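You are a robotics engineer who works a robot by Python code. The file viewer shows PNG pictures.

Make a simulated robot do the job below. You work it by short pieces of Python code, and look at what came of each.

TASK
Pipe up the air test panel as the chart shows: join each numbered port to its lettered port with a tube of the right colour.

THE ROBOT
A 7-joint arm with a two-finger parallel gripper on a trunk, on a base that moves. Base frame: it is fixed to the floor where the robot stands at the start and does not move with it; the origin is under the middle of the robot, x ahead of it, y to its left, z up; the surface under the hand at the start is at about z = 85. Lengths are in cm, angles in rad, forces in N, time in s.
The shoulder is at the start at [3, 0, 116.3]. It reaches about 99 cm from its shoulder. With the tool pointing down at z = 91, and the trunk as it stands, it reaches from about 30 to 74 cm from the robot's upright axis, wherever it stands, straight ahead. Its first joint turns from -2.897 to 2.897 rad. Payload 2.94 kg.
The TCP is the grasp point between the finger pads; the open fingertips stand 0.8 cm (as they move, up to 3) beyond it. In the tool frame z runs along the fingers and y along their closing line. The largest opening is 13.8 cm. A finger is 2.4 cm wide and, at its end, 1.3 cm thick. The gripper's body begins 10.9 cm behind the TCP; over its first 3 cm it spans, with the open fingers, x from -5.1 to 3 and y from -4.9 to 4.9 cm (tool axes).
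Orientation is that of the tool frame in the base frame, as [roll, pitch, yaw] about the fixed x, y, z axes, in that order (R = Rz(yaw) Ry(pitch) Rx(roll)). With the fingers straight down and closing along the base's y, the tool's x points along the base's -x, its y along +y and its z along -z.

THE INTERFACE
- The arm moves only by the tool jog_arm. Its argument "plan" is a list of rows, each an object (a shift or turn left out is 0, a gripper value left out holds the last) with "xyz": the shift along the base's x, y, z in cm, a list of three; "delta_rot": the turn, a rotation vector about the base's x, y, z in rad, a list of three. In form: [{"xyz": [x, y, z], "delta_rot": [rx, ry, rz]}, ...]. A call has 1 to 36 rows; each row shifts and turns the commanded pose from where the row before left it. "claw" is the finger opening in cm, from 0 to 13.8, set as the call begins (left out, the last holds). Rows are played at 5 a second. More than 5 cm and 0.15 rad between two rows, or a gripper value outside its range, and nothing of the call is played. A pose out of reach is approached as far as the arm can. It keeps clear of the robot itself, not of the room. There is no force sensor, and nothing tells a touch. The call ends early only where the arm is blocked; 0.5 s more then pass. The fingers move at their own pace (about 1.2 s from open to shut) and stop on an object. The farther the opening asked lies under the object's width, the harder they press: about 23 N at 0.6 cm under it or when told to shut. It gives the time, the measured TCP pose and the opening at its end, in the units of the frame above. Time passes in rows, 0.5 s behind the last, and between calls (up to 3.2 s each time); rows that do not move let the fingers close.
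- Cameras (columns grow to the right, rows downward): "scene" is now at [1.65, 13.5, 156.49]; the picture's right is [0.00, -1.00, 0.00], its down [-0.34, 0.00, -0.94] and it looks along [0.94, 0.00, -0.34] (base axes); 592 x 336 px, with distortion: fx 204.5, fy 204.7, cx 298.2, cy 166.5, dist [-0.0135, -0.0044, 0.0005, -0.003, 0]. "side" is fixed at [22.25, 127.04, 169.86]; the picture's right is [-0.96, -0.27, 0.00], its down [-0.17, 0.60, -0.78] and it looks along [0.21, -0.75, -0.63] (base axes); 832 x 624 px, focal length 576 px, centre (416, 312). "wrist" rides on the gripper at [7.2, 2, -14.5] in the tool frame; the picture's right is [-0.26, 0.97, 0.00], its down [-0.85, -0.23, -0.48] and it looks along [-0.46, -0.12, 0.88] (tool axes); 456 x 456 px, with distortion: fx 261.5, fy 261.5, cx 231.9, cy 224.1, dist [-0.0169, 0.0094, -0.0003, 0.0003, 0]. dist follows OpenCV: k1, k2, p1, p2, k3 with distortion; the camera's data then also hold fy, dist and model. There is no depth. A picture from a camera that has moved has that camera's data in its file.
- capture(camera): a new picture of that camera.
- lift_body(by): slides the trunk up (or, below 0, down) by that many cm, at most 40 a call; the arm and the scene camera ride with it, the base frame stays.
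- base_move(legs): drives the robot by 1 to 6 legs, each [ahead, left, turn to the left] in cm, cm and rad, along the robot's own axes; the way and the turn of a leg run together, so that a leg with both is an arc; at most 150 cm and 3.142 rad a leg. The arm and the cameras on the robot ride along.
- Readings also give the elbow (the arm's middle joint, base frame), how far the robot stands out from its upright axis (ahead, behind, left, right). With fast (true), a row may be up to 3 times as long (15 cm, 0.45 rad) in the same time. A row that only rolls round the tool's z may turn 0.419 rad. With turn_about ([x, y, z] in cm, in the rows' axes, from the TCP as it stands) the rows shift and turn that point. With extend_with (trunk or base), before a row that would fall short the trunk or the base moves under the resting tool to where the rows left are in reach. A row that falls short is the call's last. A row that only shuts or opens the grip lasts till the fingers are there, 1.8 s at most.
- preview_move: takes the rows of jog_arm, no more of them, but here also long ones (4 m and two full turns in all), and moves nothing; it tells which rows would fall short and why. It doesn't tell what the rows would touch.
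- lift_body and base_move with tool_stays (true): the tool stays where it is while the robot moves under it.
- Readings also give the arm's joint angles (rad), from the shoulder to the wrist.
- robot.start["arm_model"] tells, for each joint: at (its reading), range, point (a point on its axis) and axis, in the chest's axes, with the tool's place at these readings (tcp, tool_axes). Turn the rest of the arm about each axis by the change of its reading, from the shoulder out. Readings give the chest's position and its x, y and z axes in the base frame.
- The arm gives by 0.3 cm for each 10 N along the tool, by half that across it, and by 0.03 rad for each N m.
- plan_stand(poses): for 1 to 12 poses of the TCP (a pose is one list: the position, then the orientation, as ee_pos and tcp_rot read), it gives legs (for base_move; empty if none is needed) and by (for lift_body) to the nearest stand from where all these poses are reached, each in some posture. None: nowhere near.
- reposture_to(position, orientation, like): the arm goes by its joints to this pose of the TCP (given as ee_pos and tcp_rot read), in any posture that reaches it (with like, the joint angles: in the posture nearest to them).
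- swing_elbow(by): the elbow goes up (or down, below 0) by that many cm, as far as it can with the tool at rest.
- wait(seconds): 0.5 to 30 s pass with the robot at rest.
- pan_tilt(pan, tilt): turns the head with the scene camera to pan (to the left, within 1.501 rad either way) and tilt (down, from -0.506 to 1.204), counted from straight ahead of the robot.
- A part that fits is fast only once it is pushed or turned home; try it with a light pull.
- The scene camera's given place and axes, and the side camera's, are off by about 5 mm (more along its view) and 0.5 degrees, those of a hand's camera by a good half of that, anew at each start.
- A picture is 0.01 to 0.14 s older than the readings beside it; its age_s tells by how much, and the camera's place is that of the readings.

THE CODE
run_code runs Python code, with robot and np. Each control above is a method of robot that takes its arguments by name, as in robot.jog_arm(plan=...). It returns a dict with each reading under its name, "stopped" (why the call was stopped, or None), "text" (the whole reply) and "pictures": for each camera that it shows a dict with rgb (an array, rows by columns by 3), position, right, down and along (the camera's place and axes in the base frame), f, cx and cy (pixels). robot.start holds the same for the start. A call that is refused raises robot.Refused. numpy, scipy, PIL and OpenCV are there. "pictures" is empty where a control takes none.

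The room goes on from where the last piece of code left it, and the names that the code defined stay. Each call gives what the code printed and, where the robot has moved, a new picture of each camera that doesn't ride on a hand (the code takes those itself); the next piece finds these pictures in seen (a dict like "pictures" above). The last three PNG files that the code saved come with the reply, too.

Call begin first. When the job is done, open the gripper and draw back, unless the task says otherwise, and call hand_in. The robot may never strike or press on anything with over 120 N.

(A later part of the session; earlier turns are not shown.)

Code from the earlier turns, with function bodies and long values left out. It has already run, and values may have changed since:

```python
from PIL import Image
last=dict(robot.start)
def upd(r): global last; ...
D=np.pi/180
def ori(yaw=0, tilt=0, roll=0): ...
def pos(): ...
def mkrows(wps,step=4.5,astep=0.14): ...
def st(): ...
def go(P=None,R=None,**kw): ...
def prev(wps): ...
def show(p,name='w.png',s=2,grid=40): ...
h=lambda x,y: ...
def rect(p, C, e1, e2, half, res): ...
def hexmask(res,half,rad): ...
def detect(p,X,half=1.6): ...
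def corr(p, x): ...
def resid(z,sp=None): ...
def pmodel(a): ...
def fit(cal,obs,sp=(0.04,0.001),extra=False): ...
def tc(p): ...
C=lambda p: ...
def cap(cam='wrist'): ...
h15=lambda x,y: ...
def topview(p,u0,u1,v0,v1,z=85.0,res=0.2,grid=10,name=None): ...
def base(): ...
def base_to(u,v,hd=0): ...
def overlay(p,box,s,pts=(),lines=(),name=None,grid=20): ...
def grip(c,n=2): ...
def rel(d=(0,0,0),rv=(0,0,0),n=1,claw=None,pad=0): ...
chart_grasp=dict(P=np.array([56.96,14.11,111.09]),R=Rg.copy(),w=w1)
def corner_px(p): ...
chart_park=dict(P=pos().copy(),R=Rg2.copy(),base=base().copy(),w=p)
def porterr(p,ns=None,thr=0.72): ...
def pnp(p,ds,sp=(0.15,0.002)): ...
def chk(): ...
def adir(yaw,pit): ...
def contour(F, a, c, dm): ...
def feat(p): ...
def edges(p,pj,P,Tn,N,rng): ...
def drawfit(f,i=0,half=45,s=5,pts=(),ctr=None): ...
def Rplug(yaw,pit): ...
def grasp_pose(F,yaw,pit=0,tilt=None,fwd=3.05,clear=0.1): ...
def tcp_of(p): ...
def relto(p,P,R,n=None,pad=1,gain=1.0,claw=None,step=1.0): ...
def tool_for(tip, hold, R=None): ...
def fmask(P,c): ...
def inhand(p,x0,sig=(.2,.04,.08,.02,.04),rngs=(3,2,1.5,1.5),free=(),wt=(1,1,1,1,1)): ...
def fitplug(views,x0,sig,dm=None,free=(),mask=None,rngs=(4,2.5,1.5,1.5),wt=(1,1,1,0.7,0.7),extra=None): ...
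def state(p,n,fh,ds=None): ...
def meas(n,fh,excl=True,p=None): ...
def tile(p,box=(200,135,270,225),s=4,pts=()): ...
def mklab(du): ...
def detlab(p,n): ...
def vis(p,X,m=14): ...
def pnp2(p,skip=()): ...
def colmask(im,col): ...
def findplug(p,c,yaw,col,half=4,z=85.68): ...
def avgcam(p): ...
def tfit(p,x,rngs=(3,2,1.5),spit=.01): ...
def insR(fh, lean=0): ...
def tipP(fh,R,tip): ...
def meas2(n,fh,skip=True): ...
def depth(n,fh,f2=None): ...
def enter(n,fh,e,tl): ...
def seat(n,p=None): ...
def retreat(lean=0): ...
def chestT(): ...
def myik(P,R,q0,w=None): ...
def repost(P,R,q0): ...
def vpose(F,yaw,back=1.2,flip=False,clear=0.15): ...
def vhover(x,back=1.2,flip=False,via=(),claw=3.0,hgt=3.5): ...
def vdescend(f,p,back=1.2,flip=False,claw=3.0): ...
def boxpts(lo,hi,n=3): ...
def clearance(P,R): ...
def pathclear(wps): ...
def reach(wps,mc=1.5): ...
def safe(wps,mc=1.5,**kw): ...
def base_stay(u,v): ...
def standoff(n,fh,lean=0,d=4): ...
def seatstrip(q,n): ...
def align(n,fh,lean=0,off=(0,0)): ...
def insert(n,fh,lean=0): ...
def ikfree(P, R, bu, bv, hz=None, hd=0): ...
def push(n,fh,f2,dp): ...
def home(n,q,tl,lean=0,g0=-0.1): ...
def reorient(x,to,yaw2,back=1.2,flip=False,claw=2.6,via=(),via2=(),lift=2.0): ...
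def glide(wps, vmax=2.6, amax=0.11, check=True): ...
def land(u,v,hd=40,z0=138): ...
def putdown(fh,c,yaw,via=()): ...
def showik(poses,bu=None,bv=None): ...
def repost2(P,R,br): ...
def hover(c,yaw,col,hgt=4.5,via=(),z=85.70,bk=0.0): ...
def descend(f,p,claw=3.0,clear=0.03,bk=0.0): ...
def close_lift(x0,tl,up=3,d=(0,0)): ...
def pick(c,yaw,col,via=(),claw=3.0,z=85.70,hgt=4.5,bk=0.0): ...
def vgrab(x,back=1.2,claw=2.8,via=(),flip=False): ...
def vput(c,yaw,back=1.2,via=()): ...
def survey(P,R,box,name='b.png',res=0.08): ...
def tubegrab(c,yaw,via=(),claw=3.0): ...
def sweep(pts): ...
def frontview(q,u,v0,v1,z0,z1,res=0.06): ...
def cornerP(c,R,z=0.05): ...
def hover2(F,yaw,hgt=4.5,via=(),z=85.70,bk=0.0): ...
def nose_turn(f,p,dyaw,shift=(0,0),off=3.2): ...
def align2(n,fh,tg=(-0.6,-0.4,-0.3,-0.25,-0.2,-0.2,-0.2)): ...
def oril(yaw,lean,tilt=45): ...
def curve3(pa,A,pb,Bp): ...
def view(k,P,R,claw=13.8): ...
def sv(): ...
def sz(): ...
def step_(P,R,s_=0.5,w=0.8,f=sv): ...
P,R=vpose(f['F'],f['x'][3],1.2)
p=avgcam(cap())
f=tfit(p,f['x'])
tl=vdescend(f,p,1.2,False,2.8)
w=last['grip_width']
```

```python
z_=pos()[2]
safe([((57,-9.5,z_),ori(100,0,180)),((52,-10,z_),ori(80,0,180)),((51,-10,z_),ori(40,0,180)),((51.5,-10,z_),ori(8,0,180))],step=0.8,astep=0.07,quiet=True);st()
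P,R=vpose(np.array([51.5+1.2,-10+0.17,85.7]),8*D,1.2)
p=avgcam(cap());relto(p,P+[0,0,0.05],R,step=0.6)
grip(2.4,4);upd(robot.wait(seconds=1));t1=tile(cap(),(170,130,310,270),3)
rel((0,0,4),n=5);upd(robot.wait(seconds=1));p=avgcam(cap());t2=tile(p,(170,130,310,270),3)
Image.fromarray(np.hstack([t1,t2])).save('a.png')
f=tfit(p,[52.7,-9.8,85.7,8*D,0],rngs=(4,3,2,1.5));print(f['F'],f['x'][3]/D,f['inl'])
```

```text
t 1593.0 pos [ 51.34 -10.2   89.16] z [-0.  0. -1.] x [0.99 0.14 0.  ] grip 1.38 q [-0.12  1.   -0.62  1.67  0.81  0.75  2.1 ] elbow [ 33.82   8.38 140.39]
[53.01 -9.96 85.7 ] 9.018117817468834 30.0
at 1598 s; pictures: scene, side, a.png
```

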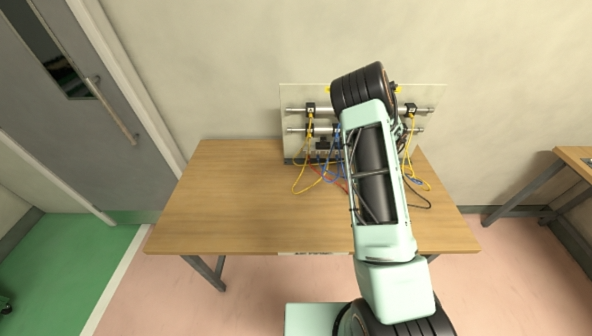

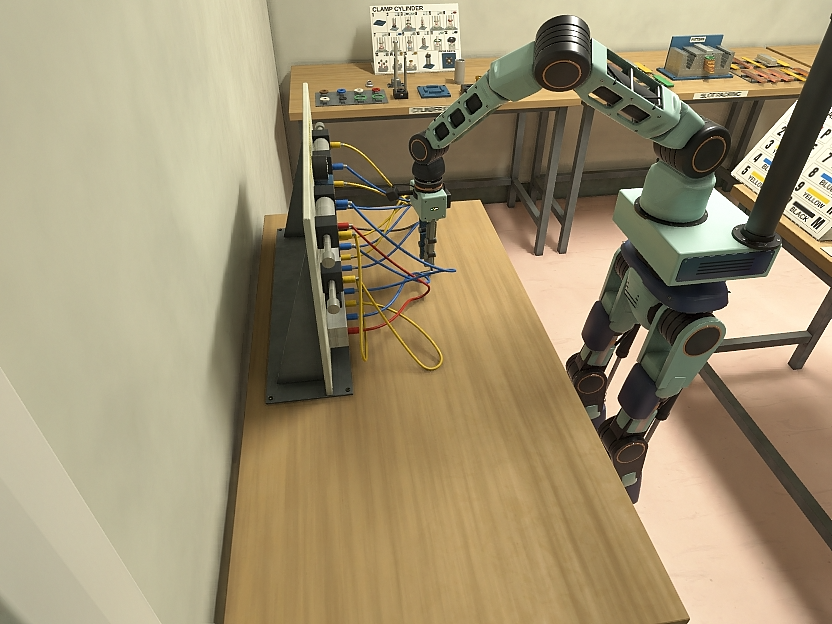

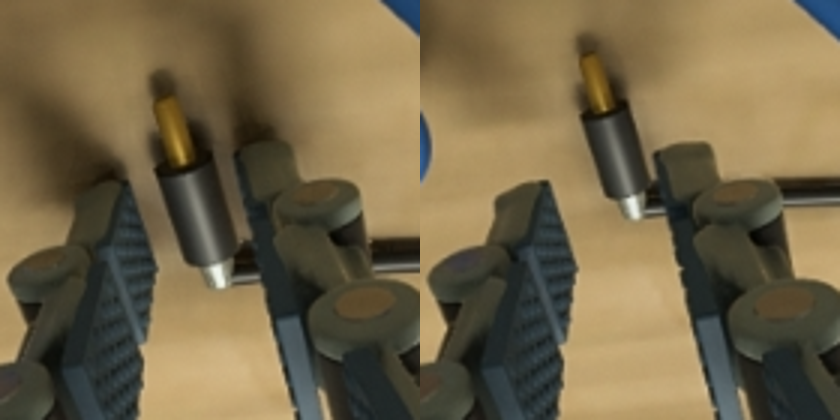

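```python
f,p=hover2((53.0,-9.96),9,via=[((50,-9.5,97),ori(12,20,180)),((49,-10,96),ori(10,45,180))]);show(p,'w.png',1.5)
```

```text
t 1601.2 pos [ 49.95 -10.47  92.43] z [ 0.7   0.12 -0.71] x [0.7  0.11 0.71] grip 5.48 q [ 0.41  0.81 -0.21  2.23  2.26  0.82  0.26] elbow [ 27.73  -5.54 145.73]
plug [ 52.99 -10.02  85.7 ] 7.9 26.0
at 1601 s; pictures: scene, side, a.png, w.png
```

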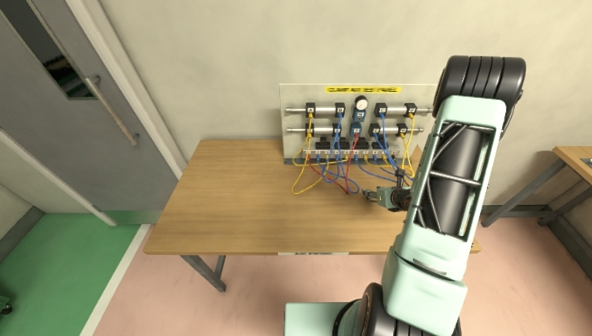

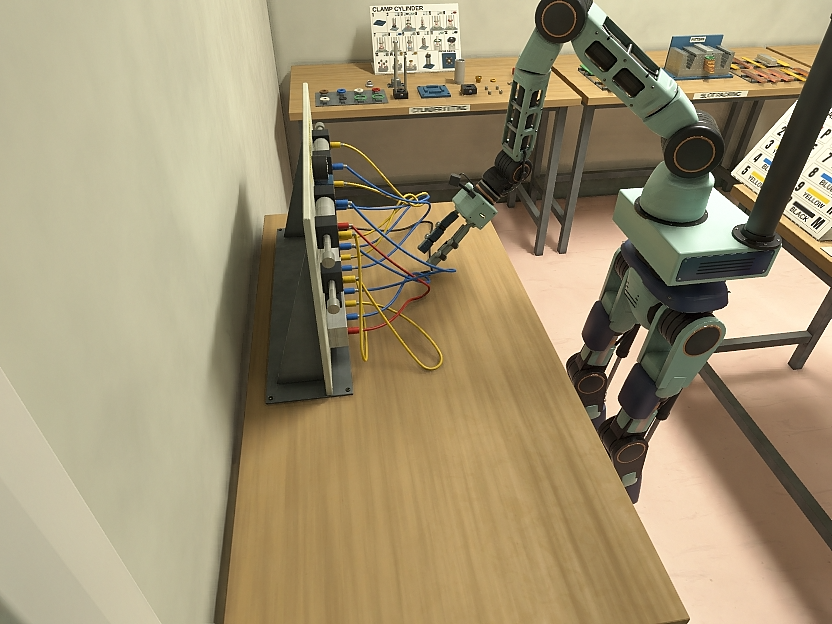

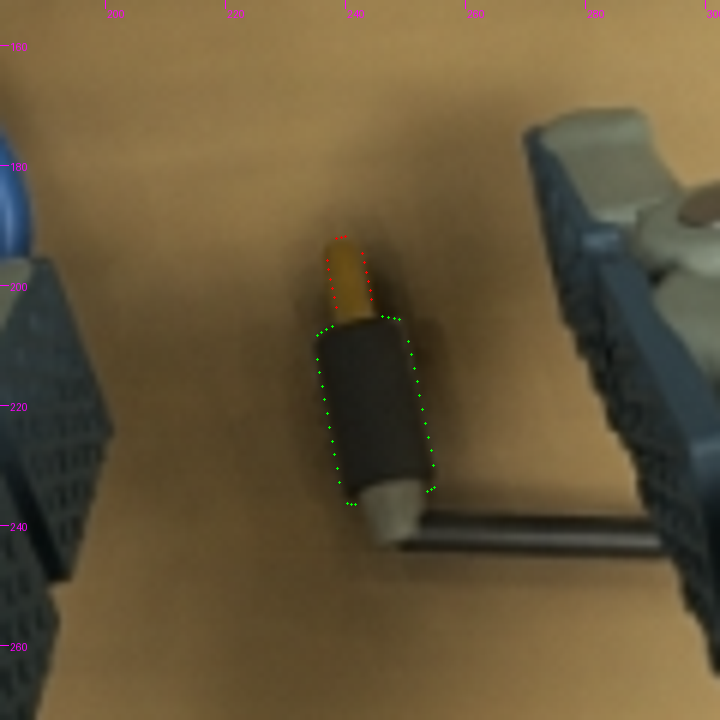

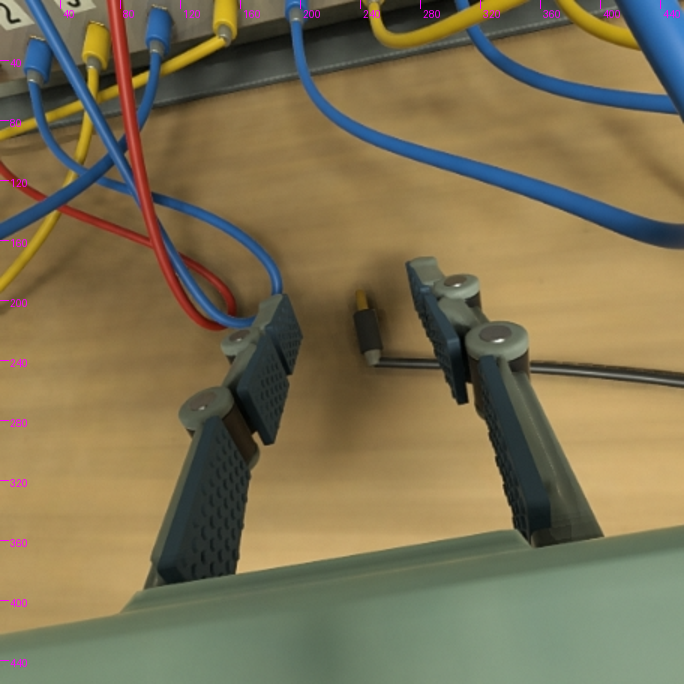

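```python
x0,tl=descend(f,p,claw=2.6); fh=close_lift(x0,tl,d=(-1.5,0))
Rl=insR(fh,-5);P,R=standoff('M',fh,-5,5)
safe([((47,-6,99),oril(8,-3)),((51,-4,111),oril(5,-5))],step=1.0,astep=0.05,quiet=True)
base_stay(2,18)
safe([((57,-4.5,114.5),Rl),(P,R)],step=1.0,astep=0.05,quiet=True);st()
upd(robot.wait(seconds=0.8));p=cap();show(p,'w.png',2);print(pnp2(p,('M',))[1:])
```

```text
in hand [ 3.14 -0.01 -2.3 ] yaw 0.1 23.0 z 87.97
grip 1.37 1.37 held [ 3.19 -0.1  -2.31] [ 0.01 -1.22] 33.0
base [ 1.89 17.86  0.  ] None
t 1614.6 pos [ 50.97  -4.3  111.07] z [ 0.7   0.12 -0.71] x [0.71 0.   0.7 ] grip 1.37 q [ 0.56  0.31 -0.23  2.22  1.49  0.68  1.07] elbow [ 16.72   9.81 156.56]
t 1617.7 pos [ 63.03  -5.33 114.47] z [ 0.73  0.06 -0.69] x [ 0.69 -0.06  0.72] grip 1.37 q [ 0.43  0.43 -0.18  1.91  1.42  0.54  1.42] elbow [ 21.15   9.9  154.6 ]
(['LB', 'LC', 'LF', 'LG', 'LM', 'LP'], np.float64(0.0401119236839333))
at 1619 s; pictures: scene, side, pick.png, w.png
```

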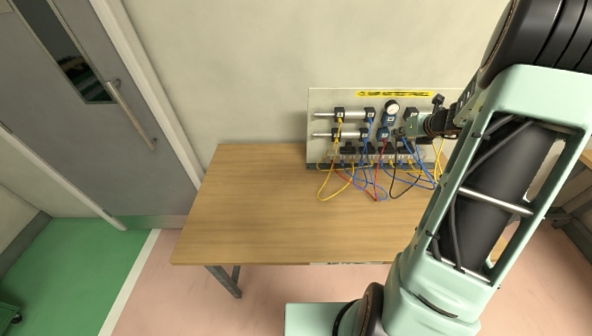

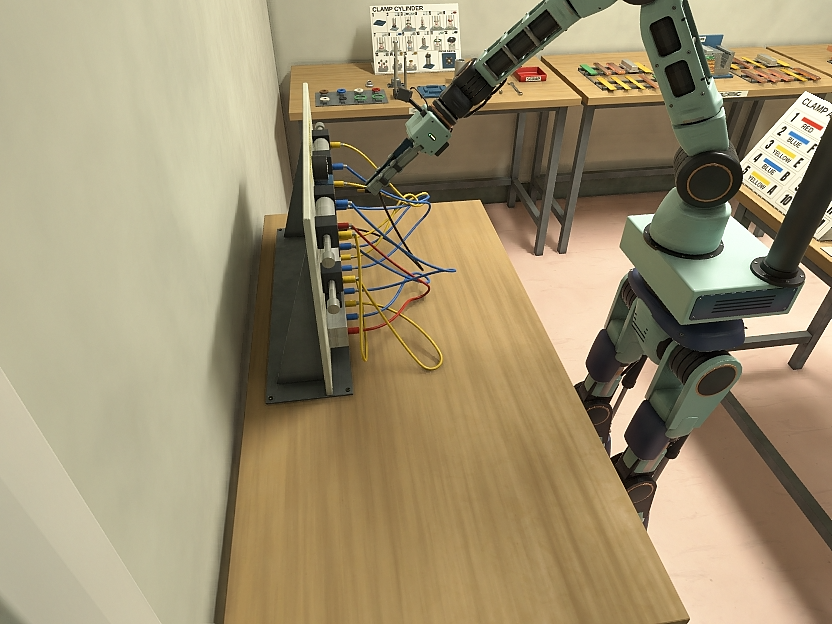

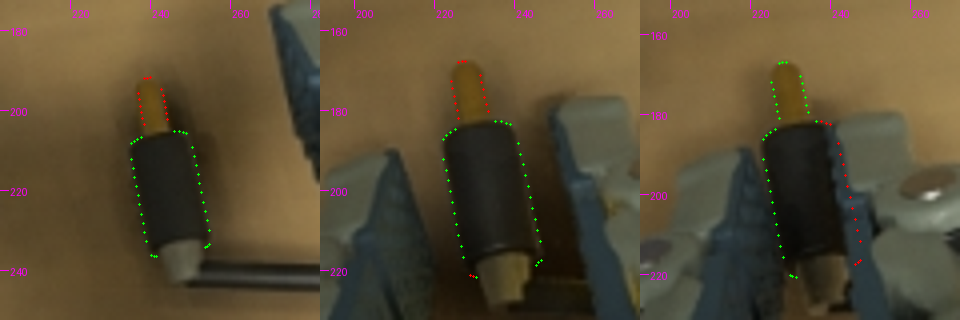

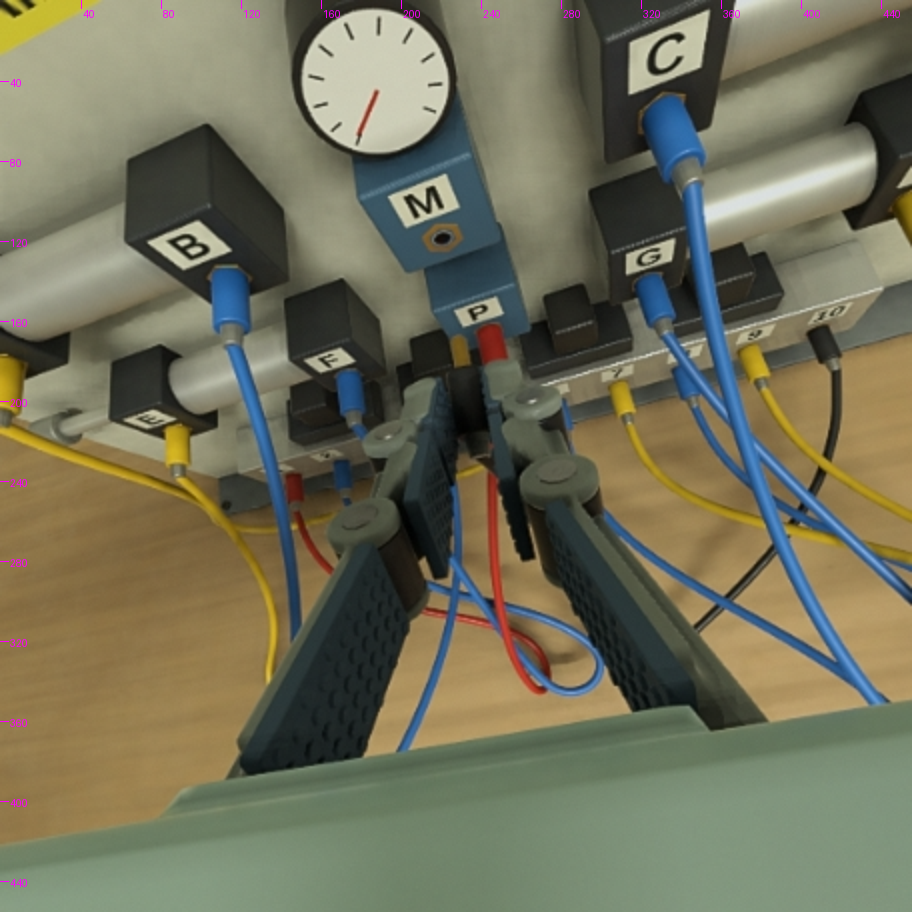

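```python
insert('M',fh,-5)
show(cap(),'w.png',1.5)
```

```text
held [ 3.21 -0.06 -2.3 ] [ 0.83 -1.04] 21.0
held [ 3.2  -0.08 -2.31] [ 1.11 -0.88] 25.0
[-2.09  0.03  0.1 ] [-1.32  0.06  0.02] [-0.62  0.08 -0.01] [-0.16 -0.01 -0.04] [-0.2  0. ] 5 0.05
enter: depth 0.25 [ 0.22  0.01 -0.08] [-0.2  0. ] [0.04 0.03 0.  ] [-0.21  0.  ]
 push depth 0.92 lag -0.04 [ 0.71  0.01 -0.07] slip 0.21
 push depth 0.91 lag 0.20 [ 0.91 -0.01 -0.07] slip -0.01
 push depth 1.09 lag 0.40 [ 1.12 -0.05 -0.08] slip -0.03
 push depth 1.49 lag 0.32 [ 1.49 -0.06 -0.07] slip -0.01
 seat -0.033 25.0
 home -0.041 lag 0.76 1.43
 home 0.036 lag 0.90 1.43
 SEAT M -0.014 24.0
at 1633 s; pictures: scene, side, a.png, w.png
```

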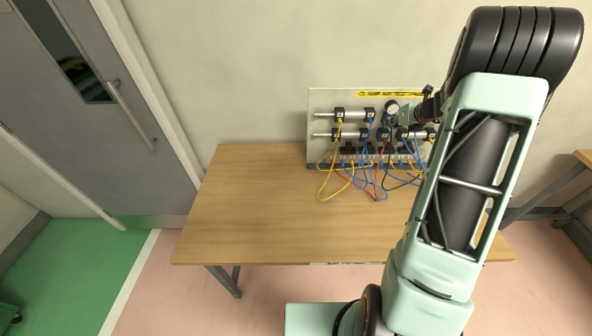

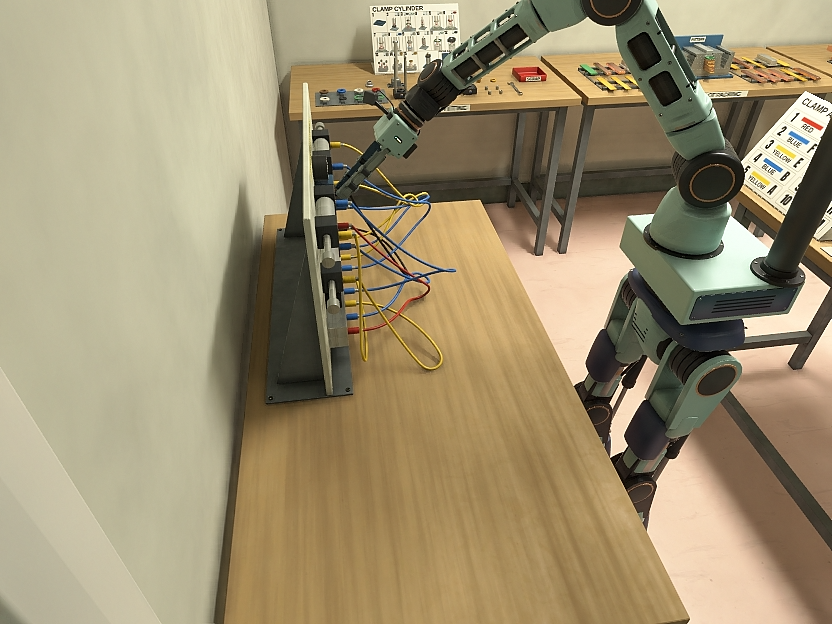

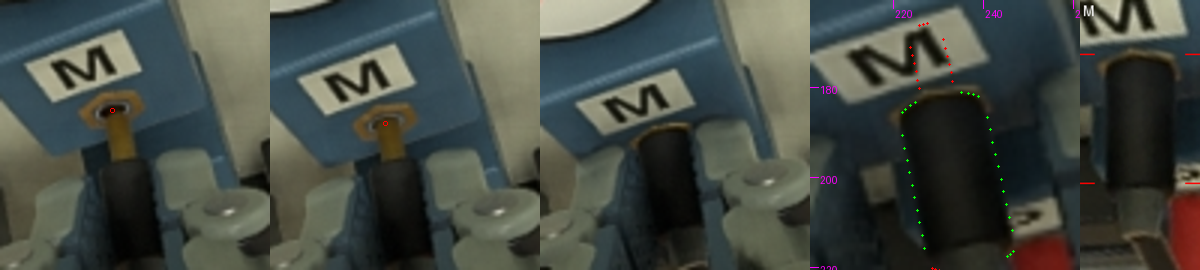

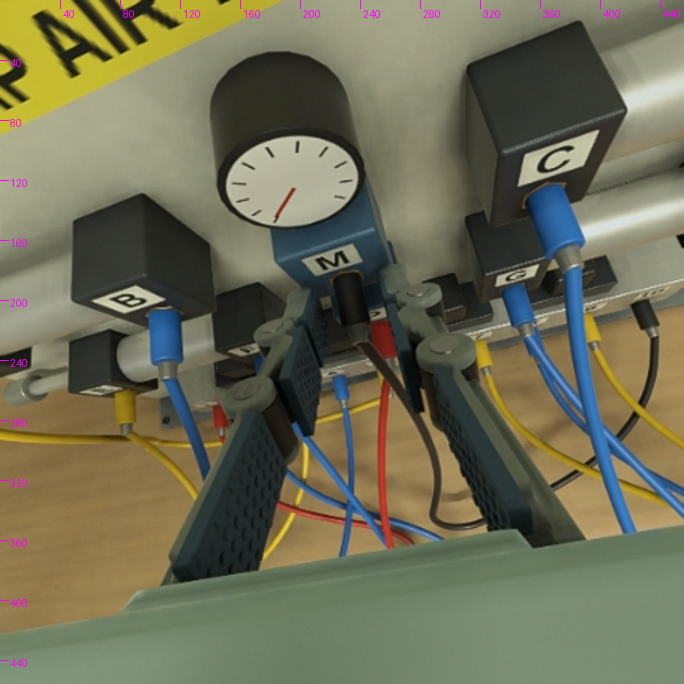

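```python
retreat(-5)
insp={}
def look_(k,P,R,ports):
    safe([(P,R)],claw=13.8,step=3,quiet=True);upd(robot.wait(seconds=1));p=cap();q,nm,rms=pnp2(p,());print(k,len(nm),'%.2f'%rms,end=': ')
    for n in ports:
        try:
            g,f,q2=seat(n,p);insp[n]=(g,f['inl'],seatstrip(q2,n));print(n,'%.2f(%d)'%(g,f['inl']),end=' ')
        except Exception as e: print(n,'fail',e,end=' ')
    print();return p
safe([((58,-5,124),oril(0,-5,35))],quiet=True)
base_stay(2,24)
pa=look_('top-left',(64,10,121),oril(0,-5,35),['A','B','M'])
show(pa,'w.png',2)
```

```text
base [ 1.83 24.34 -0.  ] None
t 1638.2 pos [ 58.09  -4.75 123.99] z [ 0.58  0.07 -0.81] x [ 0.82 -0.05  0.57] grip 2.81 q [ 0.35  0.35 -0.44  1.64  0.8   0.9   2.01] elbow [ 18.87  17.75 156.6 ]
top-left 3 0.03: A 0.08(28) B -0.05(26) M 0.01(28)
at 1641 s; pictures: scene, side, w.png
```

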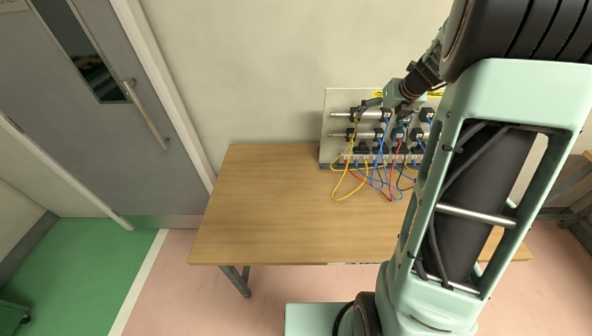

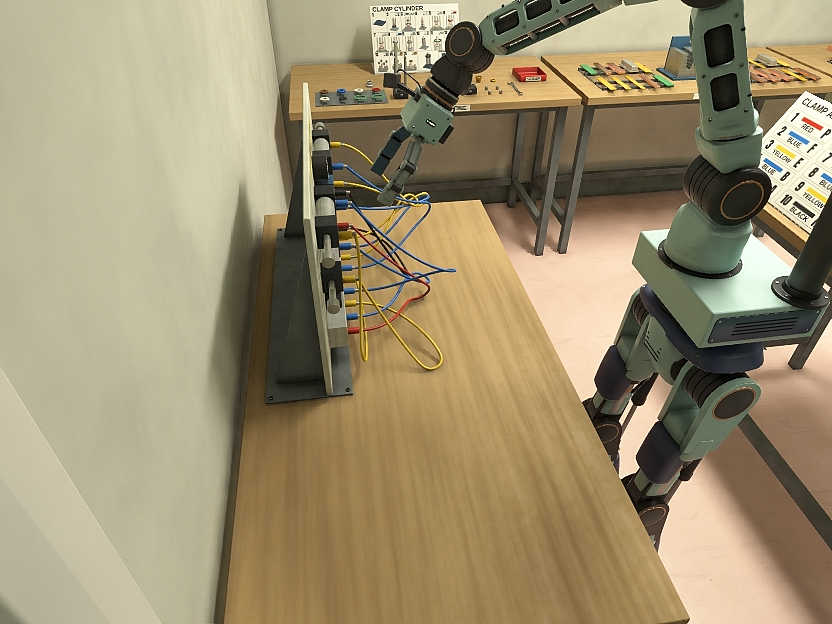

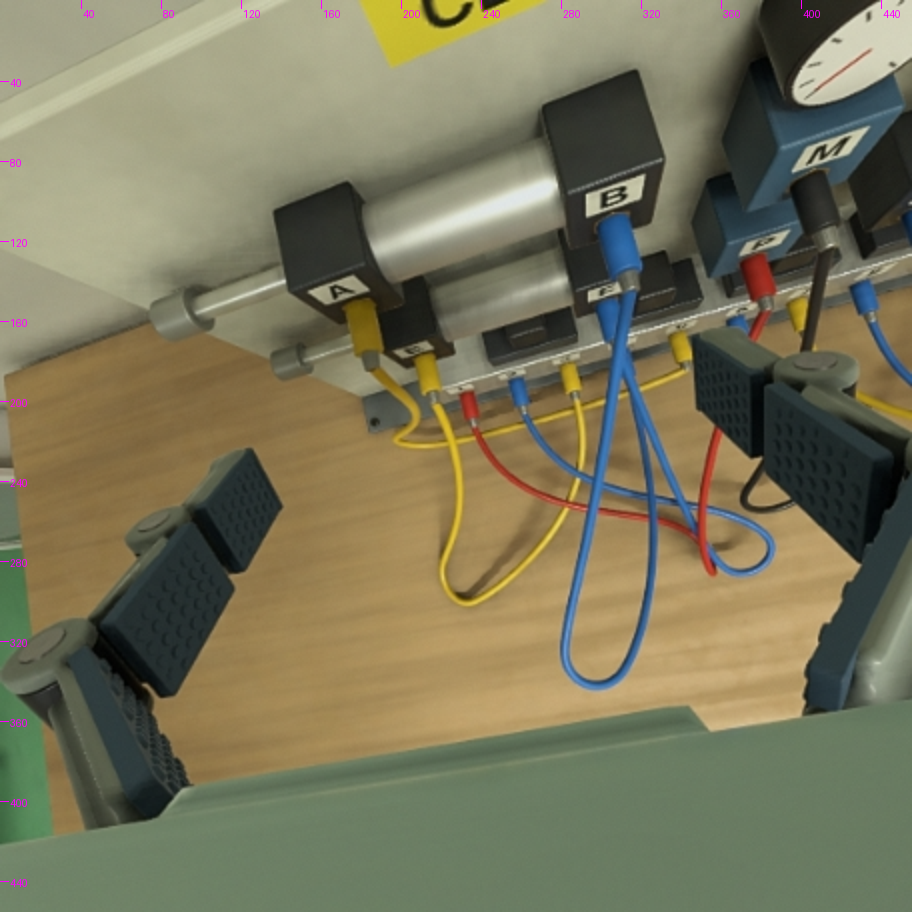

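```python
base_stay(2,8)
pb=look_('top-mid',(64,-10,122),oril(0,-5,35),['M','C','P','G','F'])
base_stay(2,-4)
pc=look_('top-right',(64,-22,122),oril(0,-5,35),['C','D','G','H'])
show(pb,'a.png',1.6);show(pc,'b.png',1.6)
Image.fromarray(np.hstack([np.array(Image.fromarray(insp[n][2]).resize((132,300))) for n in 'ABCDFGHPM'])).save('c.png')
```

```text
base [ 2.46  8.07 -0.  ] None
t 1644.8 pos [ 63.84  10.47 121.21] z [ 0.58  0.07 -0.81] x [ 0.82 -0.05  0.57] grip 13.76 q [-0.38  0.23 -0.44  1.89  0.39  0.46  2.86] elbow [ 16.13  11.04 157.73]
top-mid 4 0.02: M -0.03(25) C -0.05(29) P 0.17(21) G -0.07(29) F 0.18(31) 
base [ 2.28 -3.43 -0.  ] None
t 1650.9 pos [ 64.1   -9.81 122.25] z [ 0.57  0.07 -0.82] x [ 0.82 -0.05  0.57] grip 13.76 q [-0.17  0.25 -0.41  1.82  0.56  0.56  2.56] elbow [ 17.05  -2.89 157.71]
top-right 2 0.03: C -0.05(29) D 0.01(28) G -0.05(25) H 0.02(28)
at 1653 s; pictures: scene, side, a.png, b.png, c.png
```

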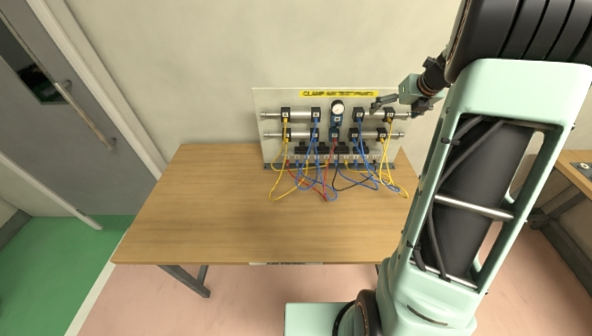

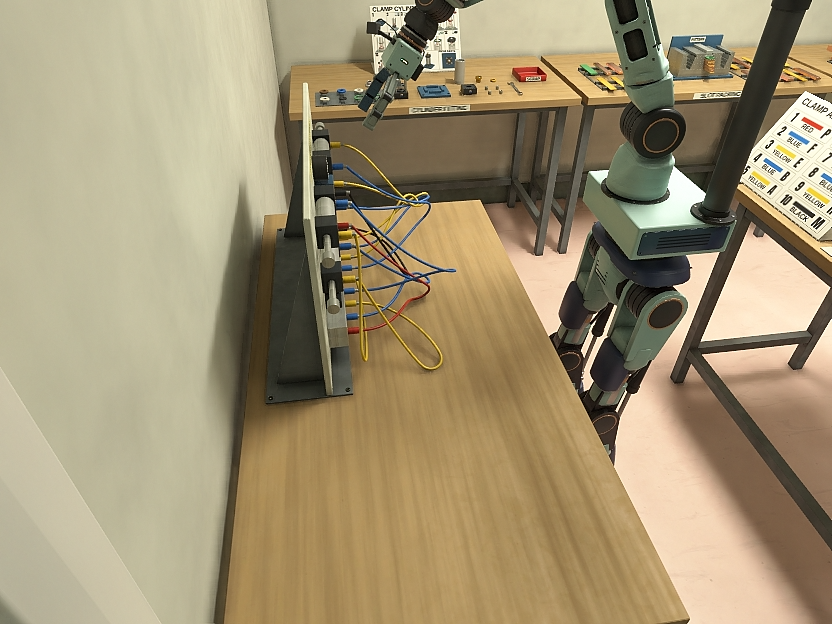

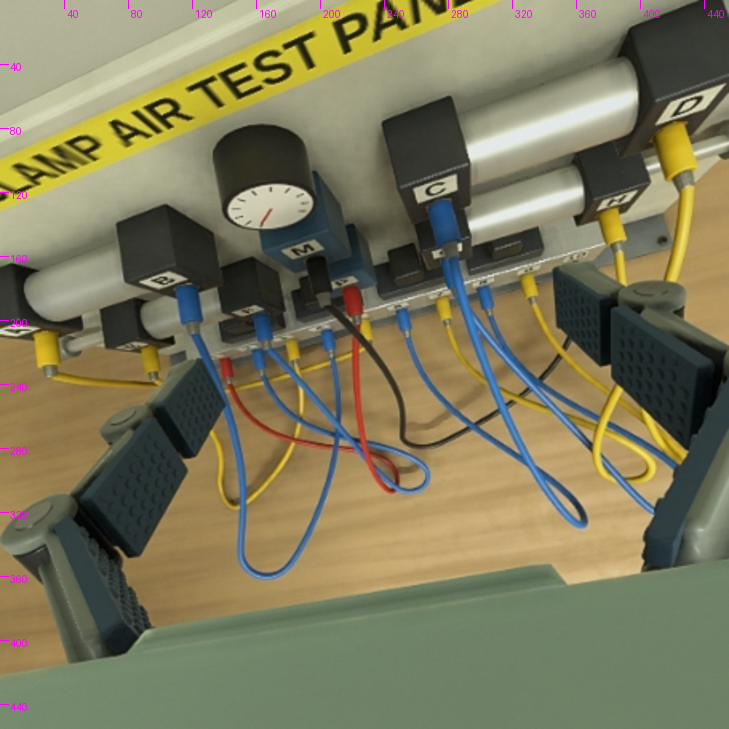

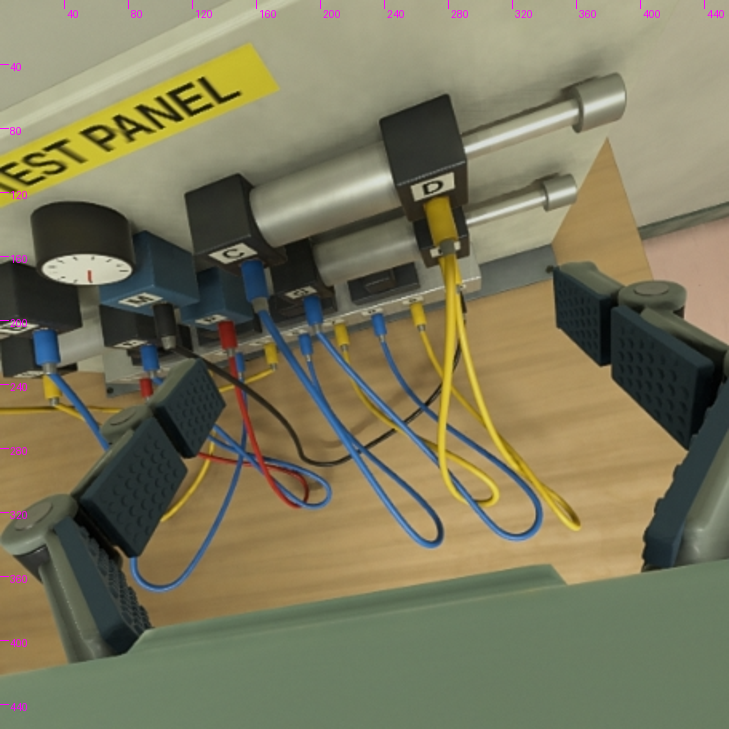

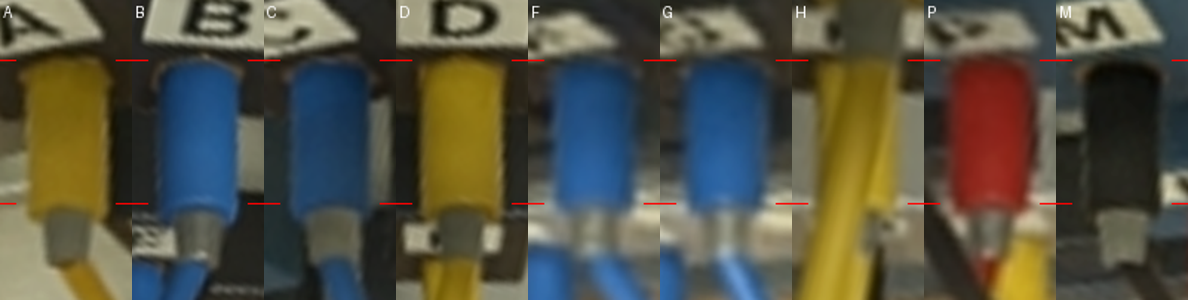

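```python
def look_(k,P,R,ports,via=(),claw=13.8):
    safe(list(via)+[(P,R)],claw=claw,step=3,quiet=True);upd(robot.wait(seconds=1));p=cap();q,nm,rms=pnp2(p,());print(k,len(nm),'%.2f'%rms,end=': ')
    for n in ports:
        try:
            g,f,q2=seat(n,p);insp[n]=(g,f['inl'],seatstrip(q2,n));print(n,'%.2f(%d)'%(g,f['inl']),end=' ')
        except Exception as e: print(n,'fail',e,end=' ')
    print();return p
base_stay(2,-18)
pa=look_('right',(61,-37,102),oril(10,-30),['10','9','8','H'],via=[((58,-38,120),oril(10,-25))],claw=6)
safe([((57,-39,118),oril(10,-25)),((52,-22,122),oril(0,-10))],quiet=True)
base_stay(2,10)
pb=look_('mid',(55,-8,104),oril(0,0,40),['7','6','5','4','3'],via=[((51,-8,118),oril(0,-5,40))],claw=5.5)
safe([((50,-7,118),oril(0,-5,40))],quiet=True)
show(pa,'a.png',1.6);show(pb,'b.png',1.6)
Image.fromarray(np.hstack([np.array(Image.fromarray(insp[n][2]).resize((132,300))) for n in ['3','4','5','6','7','8','9','10','H']])).save('c.png')
```

```text
base [  1.57 -18.66   0.01] None
t 1657.0 pos [ 63.77 -22.63 122.3 ] z [ 0.57  0.07 -0.82] x [ 0.82 -0.05  0.57] grip 13.76 q [-0.23  0.24 -0.43  1.84  0.52  0.54  2.64] elbow [ 16.51 -17.37 157.68]
err 0.52 0.005 t 1660.0 pos [ 60.99 -36.76 102.46] z [ 0.63  0.47 -0.61] x [ 0.76 -0.22  0.61] grip 5.99 q [ 0.51  0.8  -0.22  1.78  1.47  1.02  1.4 ] elbow [ 28.99 -32.56 146.22]
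right 2 0.07: 10 0.03(32) 9 0.09(24) 8 0.00(28) H 0.07(25) 
err 0.56 0.009 t 1663.9 pos [ 51.92 -22.42 121.64] z [ 0.71  0.12 -0.69] x [ 0.7  -0.12  0.7 ] grip 5.99 q [-0.38 -0.14 -0.58  2.36  0.98  0.24  2.11] elbow [  3.57 -21.47 159.51]
base [2.28 9.57 0.  ] None
t 1670.1 pos [ 52.   -22.07 121.69] z [ 0.71  0.13 -0.69] x [ 0.7  -0.12  0.7 ] grip 5.99 q [ 0.17  0.44 -0.94  1.86  1.32  1.13  1.5 ] elbow [ 21.83   4.63 155.02]
err 0.47 0.007 t 1672.8 pos [ 55.46  -7.93 104.04] z [ 0.64 -0.   -0.77] x [0.77 0.   0.64] grip 5.55 q [-0.14  0.56 -0.74  2.23  1.94  0.66  0.96] elbow [ 26.73  10.74 152.9 ]
mid 3 0.03: 7 -0.06(28) 6 -0.01(32) 5 -0.05(31) 4 0.01(32) 3 -0.08(18)
at 1676 s; pictures: scene, side, a.png, b.png, c.png
```

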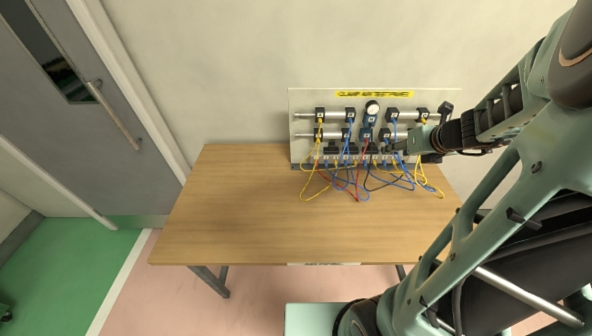

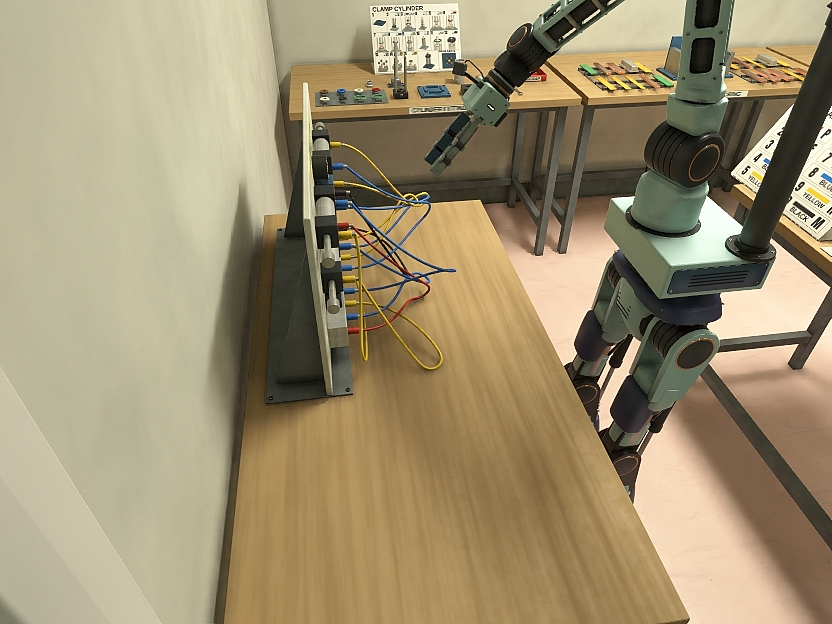

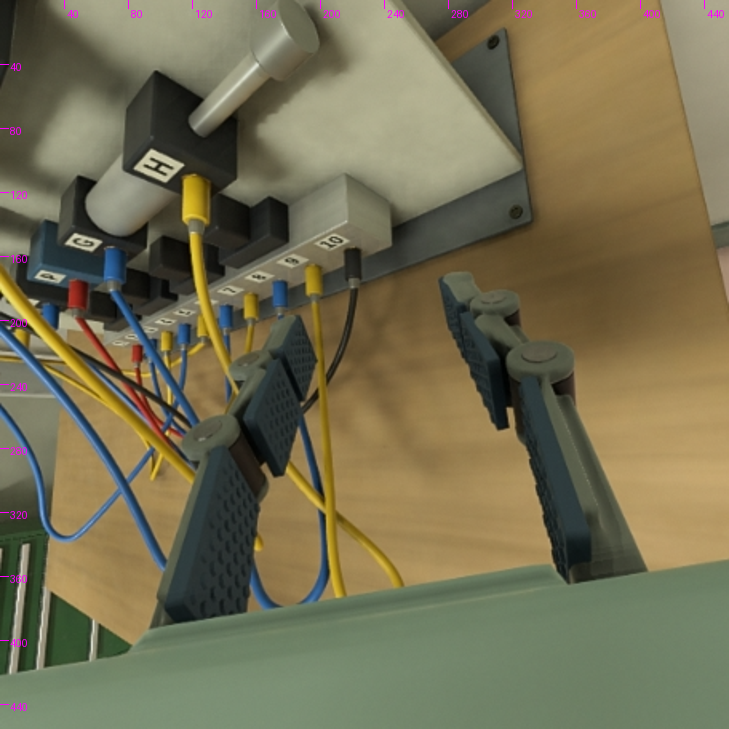

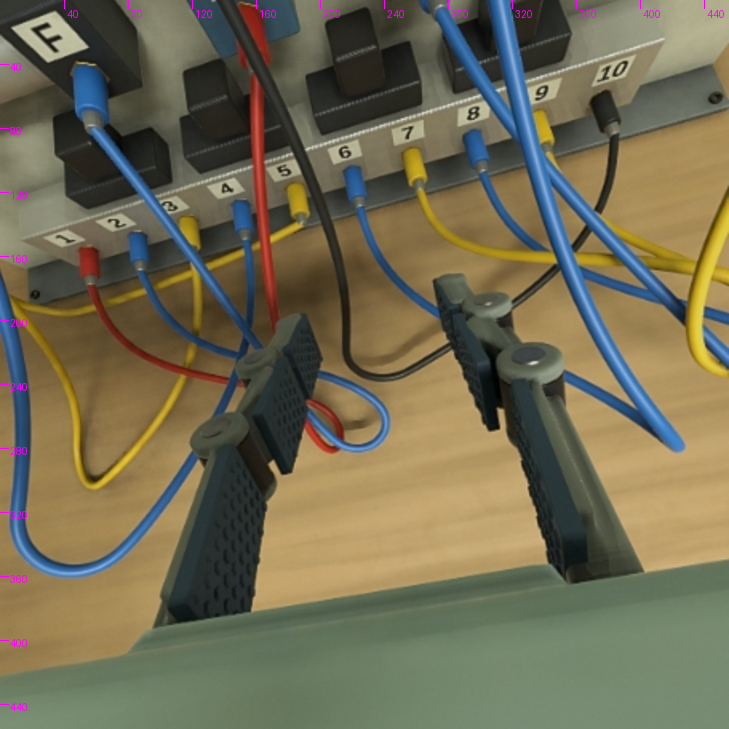

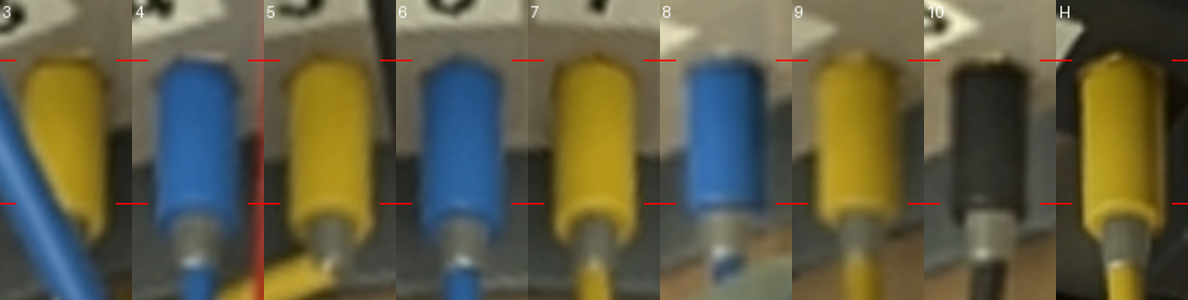

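```python
safe([((52,20,120),oril(10,-5,40))],quiet=True)
base_stay(2,40)
repost2(np.array([56,34,118.]),ori(-50,45,180),'A')
pl=look_('left',(62,30,104),ori(-50,45,180),['1','2','3','E'],claw=13.8);vl=pnp2(pl,())[0]
show(pl,'a.png',2)
Image.fromarray(np.hstack([np.array(Image.fromarray(insp[n][2]).resize((132,300))) for n in ['1','2','3','E']])).save('c.png')
print(chart_grasp.keys() if isinstance(chart_grasp,dict) else chart_grasp, chart_park.keys())
```

```text
base [ 2.13 39.29  0.01] None
t 1683.9 pos [ 51.89  19.39 119.99] z [ 0.62  0.18 -0.77] x [0.77 0.08 0.64] grip 5.55 q [-0.18  0.25 -0.99  2.05  1.13  0.91  1.52] elbow [ 16.35  38.75 157.97]
None t 1688.3 pos [ 56.03  33.95 118.39] z [ 0.45 -0.54 -0.71] x [ 0.45 -0.54  0.71] grip 5.55 q [-0.24  0.21 -0.01  2.07 -1.09  0.79 -1.26] elbow [ 15.79  42.3  158.  ]
err 0.42 0.007 t 1690.6 pos [ 62.13  30.14 104.38] z [ 0.46 -0.54 -0.71] x [ 0.45 -0.54  0.71] grip 13.81 q [-0.22  0.61 -0.13  1.98 -1.46  0.57 -0.85] elbow [ 27.81  44.02 151.19]
left 0 0.00: 1 0.00(28) 2 -0.01(24) 3 0.02(30) E 0.01(20) 
dict_keys(['P', 'R', 'w']) dict_keys(['P', 'R', 'base', 'w', 'w_above', 'above'])
at 1692 s; pictures: scene, side, a.png, c.png
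```

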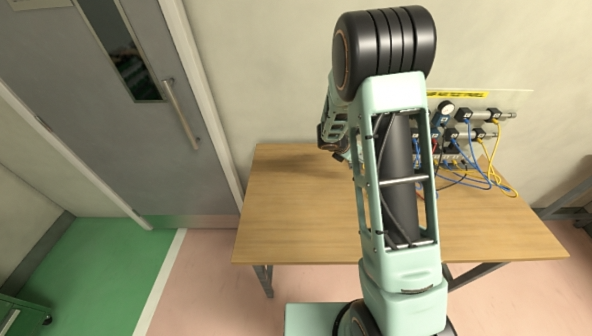

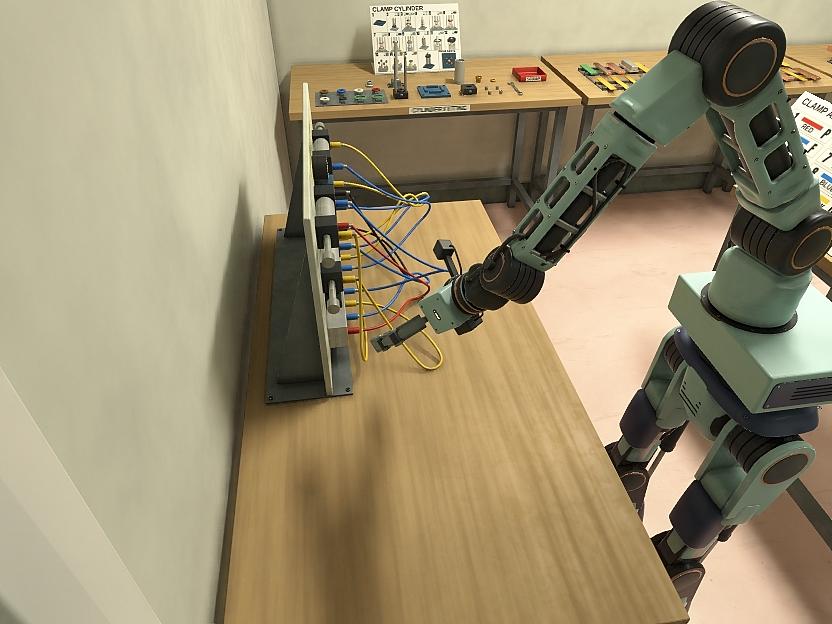

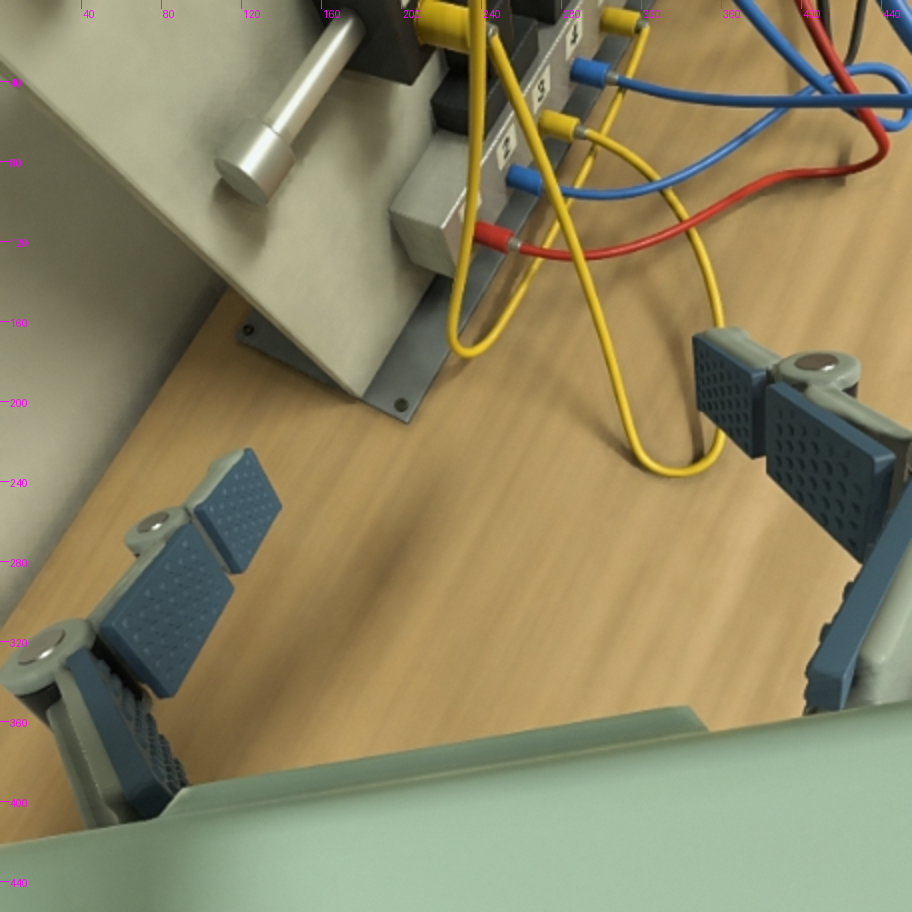

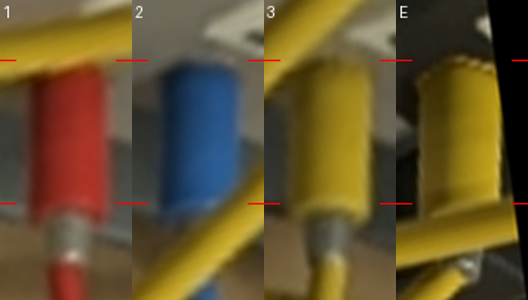

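```python
safe([((56,34,120),ori(-50,45,180))],claw=4,quiet=True)
for k in ('P','R','base','above'): print(k,chart_park[k])
print(chart_grasp['P'],chart_grasp['R'])
def rgb(x): return x['rgb'] if isinstance(x,dict) else x
Image.fromarray(np.hstack([rgb(chart_grasp['w']),rgb(chart_park['w']),rgb(chart_park['w_above'])])).save('a.png')
s0=robot.start['pictures'];print(s0.keys())
Image.fromarray(s0['side']['rgb']).save('b.png')
Image.fromarray(s0['side']['rgb'][170:420,300:560]).resize((1040,1000),Image.BICUBIC).save('c.png')
```

```text
P [-72.45 -31.48 111.  ]
R [[ 0.   -0.87  0.5 ]
 [-1.   -0.   -0.  ]
 [ 0.   -0.5  -0.87]]
base [-25.   -31.09  -3.15]
above [-75.42 -31.52 116.08]
[ 56.96  14.11 111.09] [[-0.    0.87 -0.5 ]
 [ 1.    0.    0.  ]
 [ 0.   -0.5  -0.87]]
dict_keys(['scene', 'wrist', 'side'])
at 1693 s; pictures: scene, side, a.png, b.png, c.png
```

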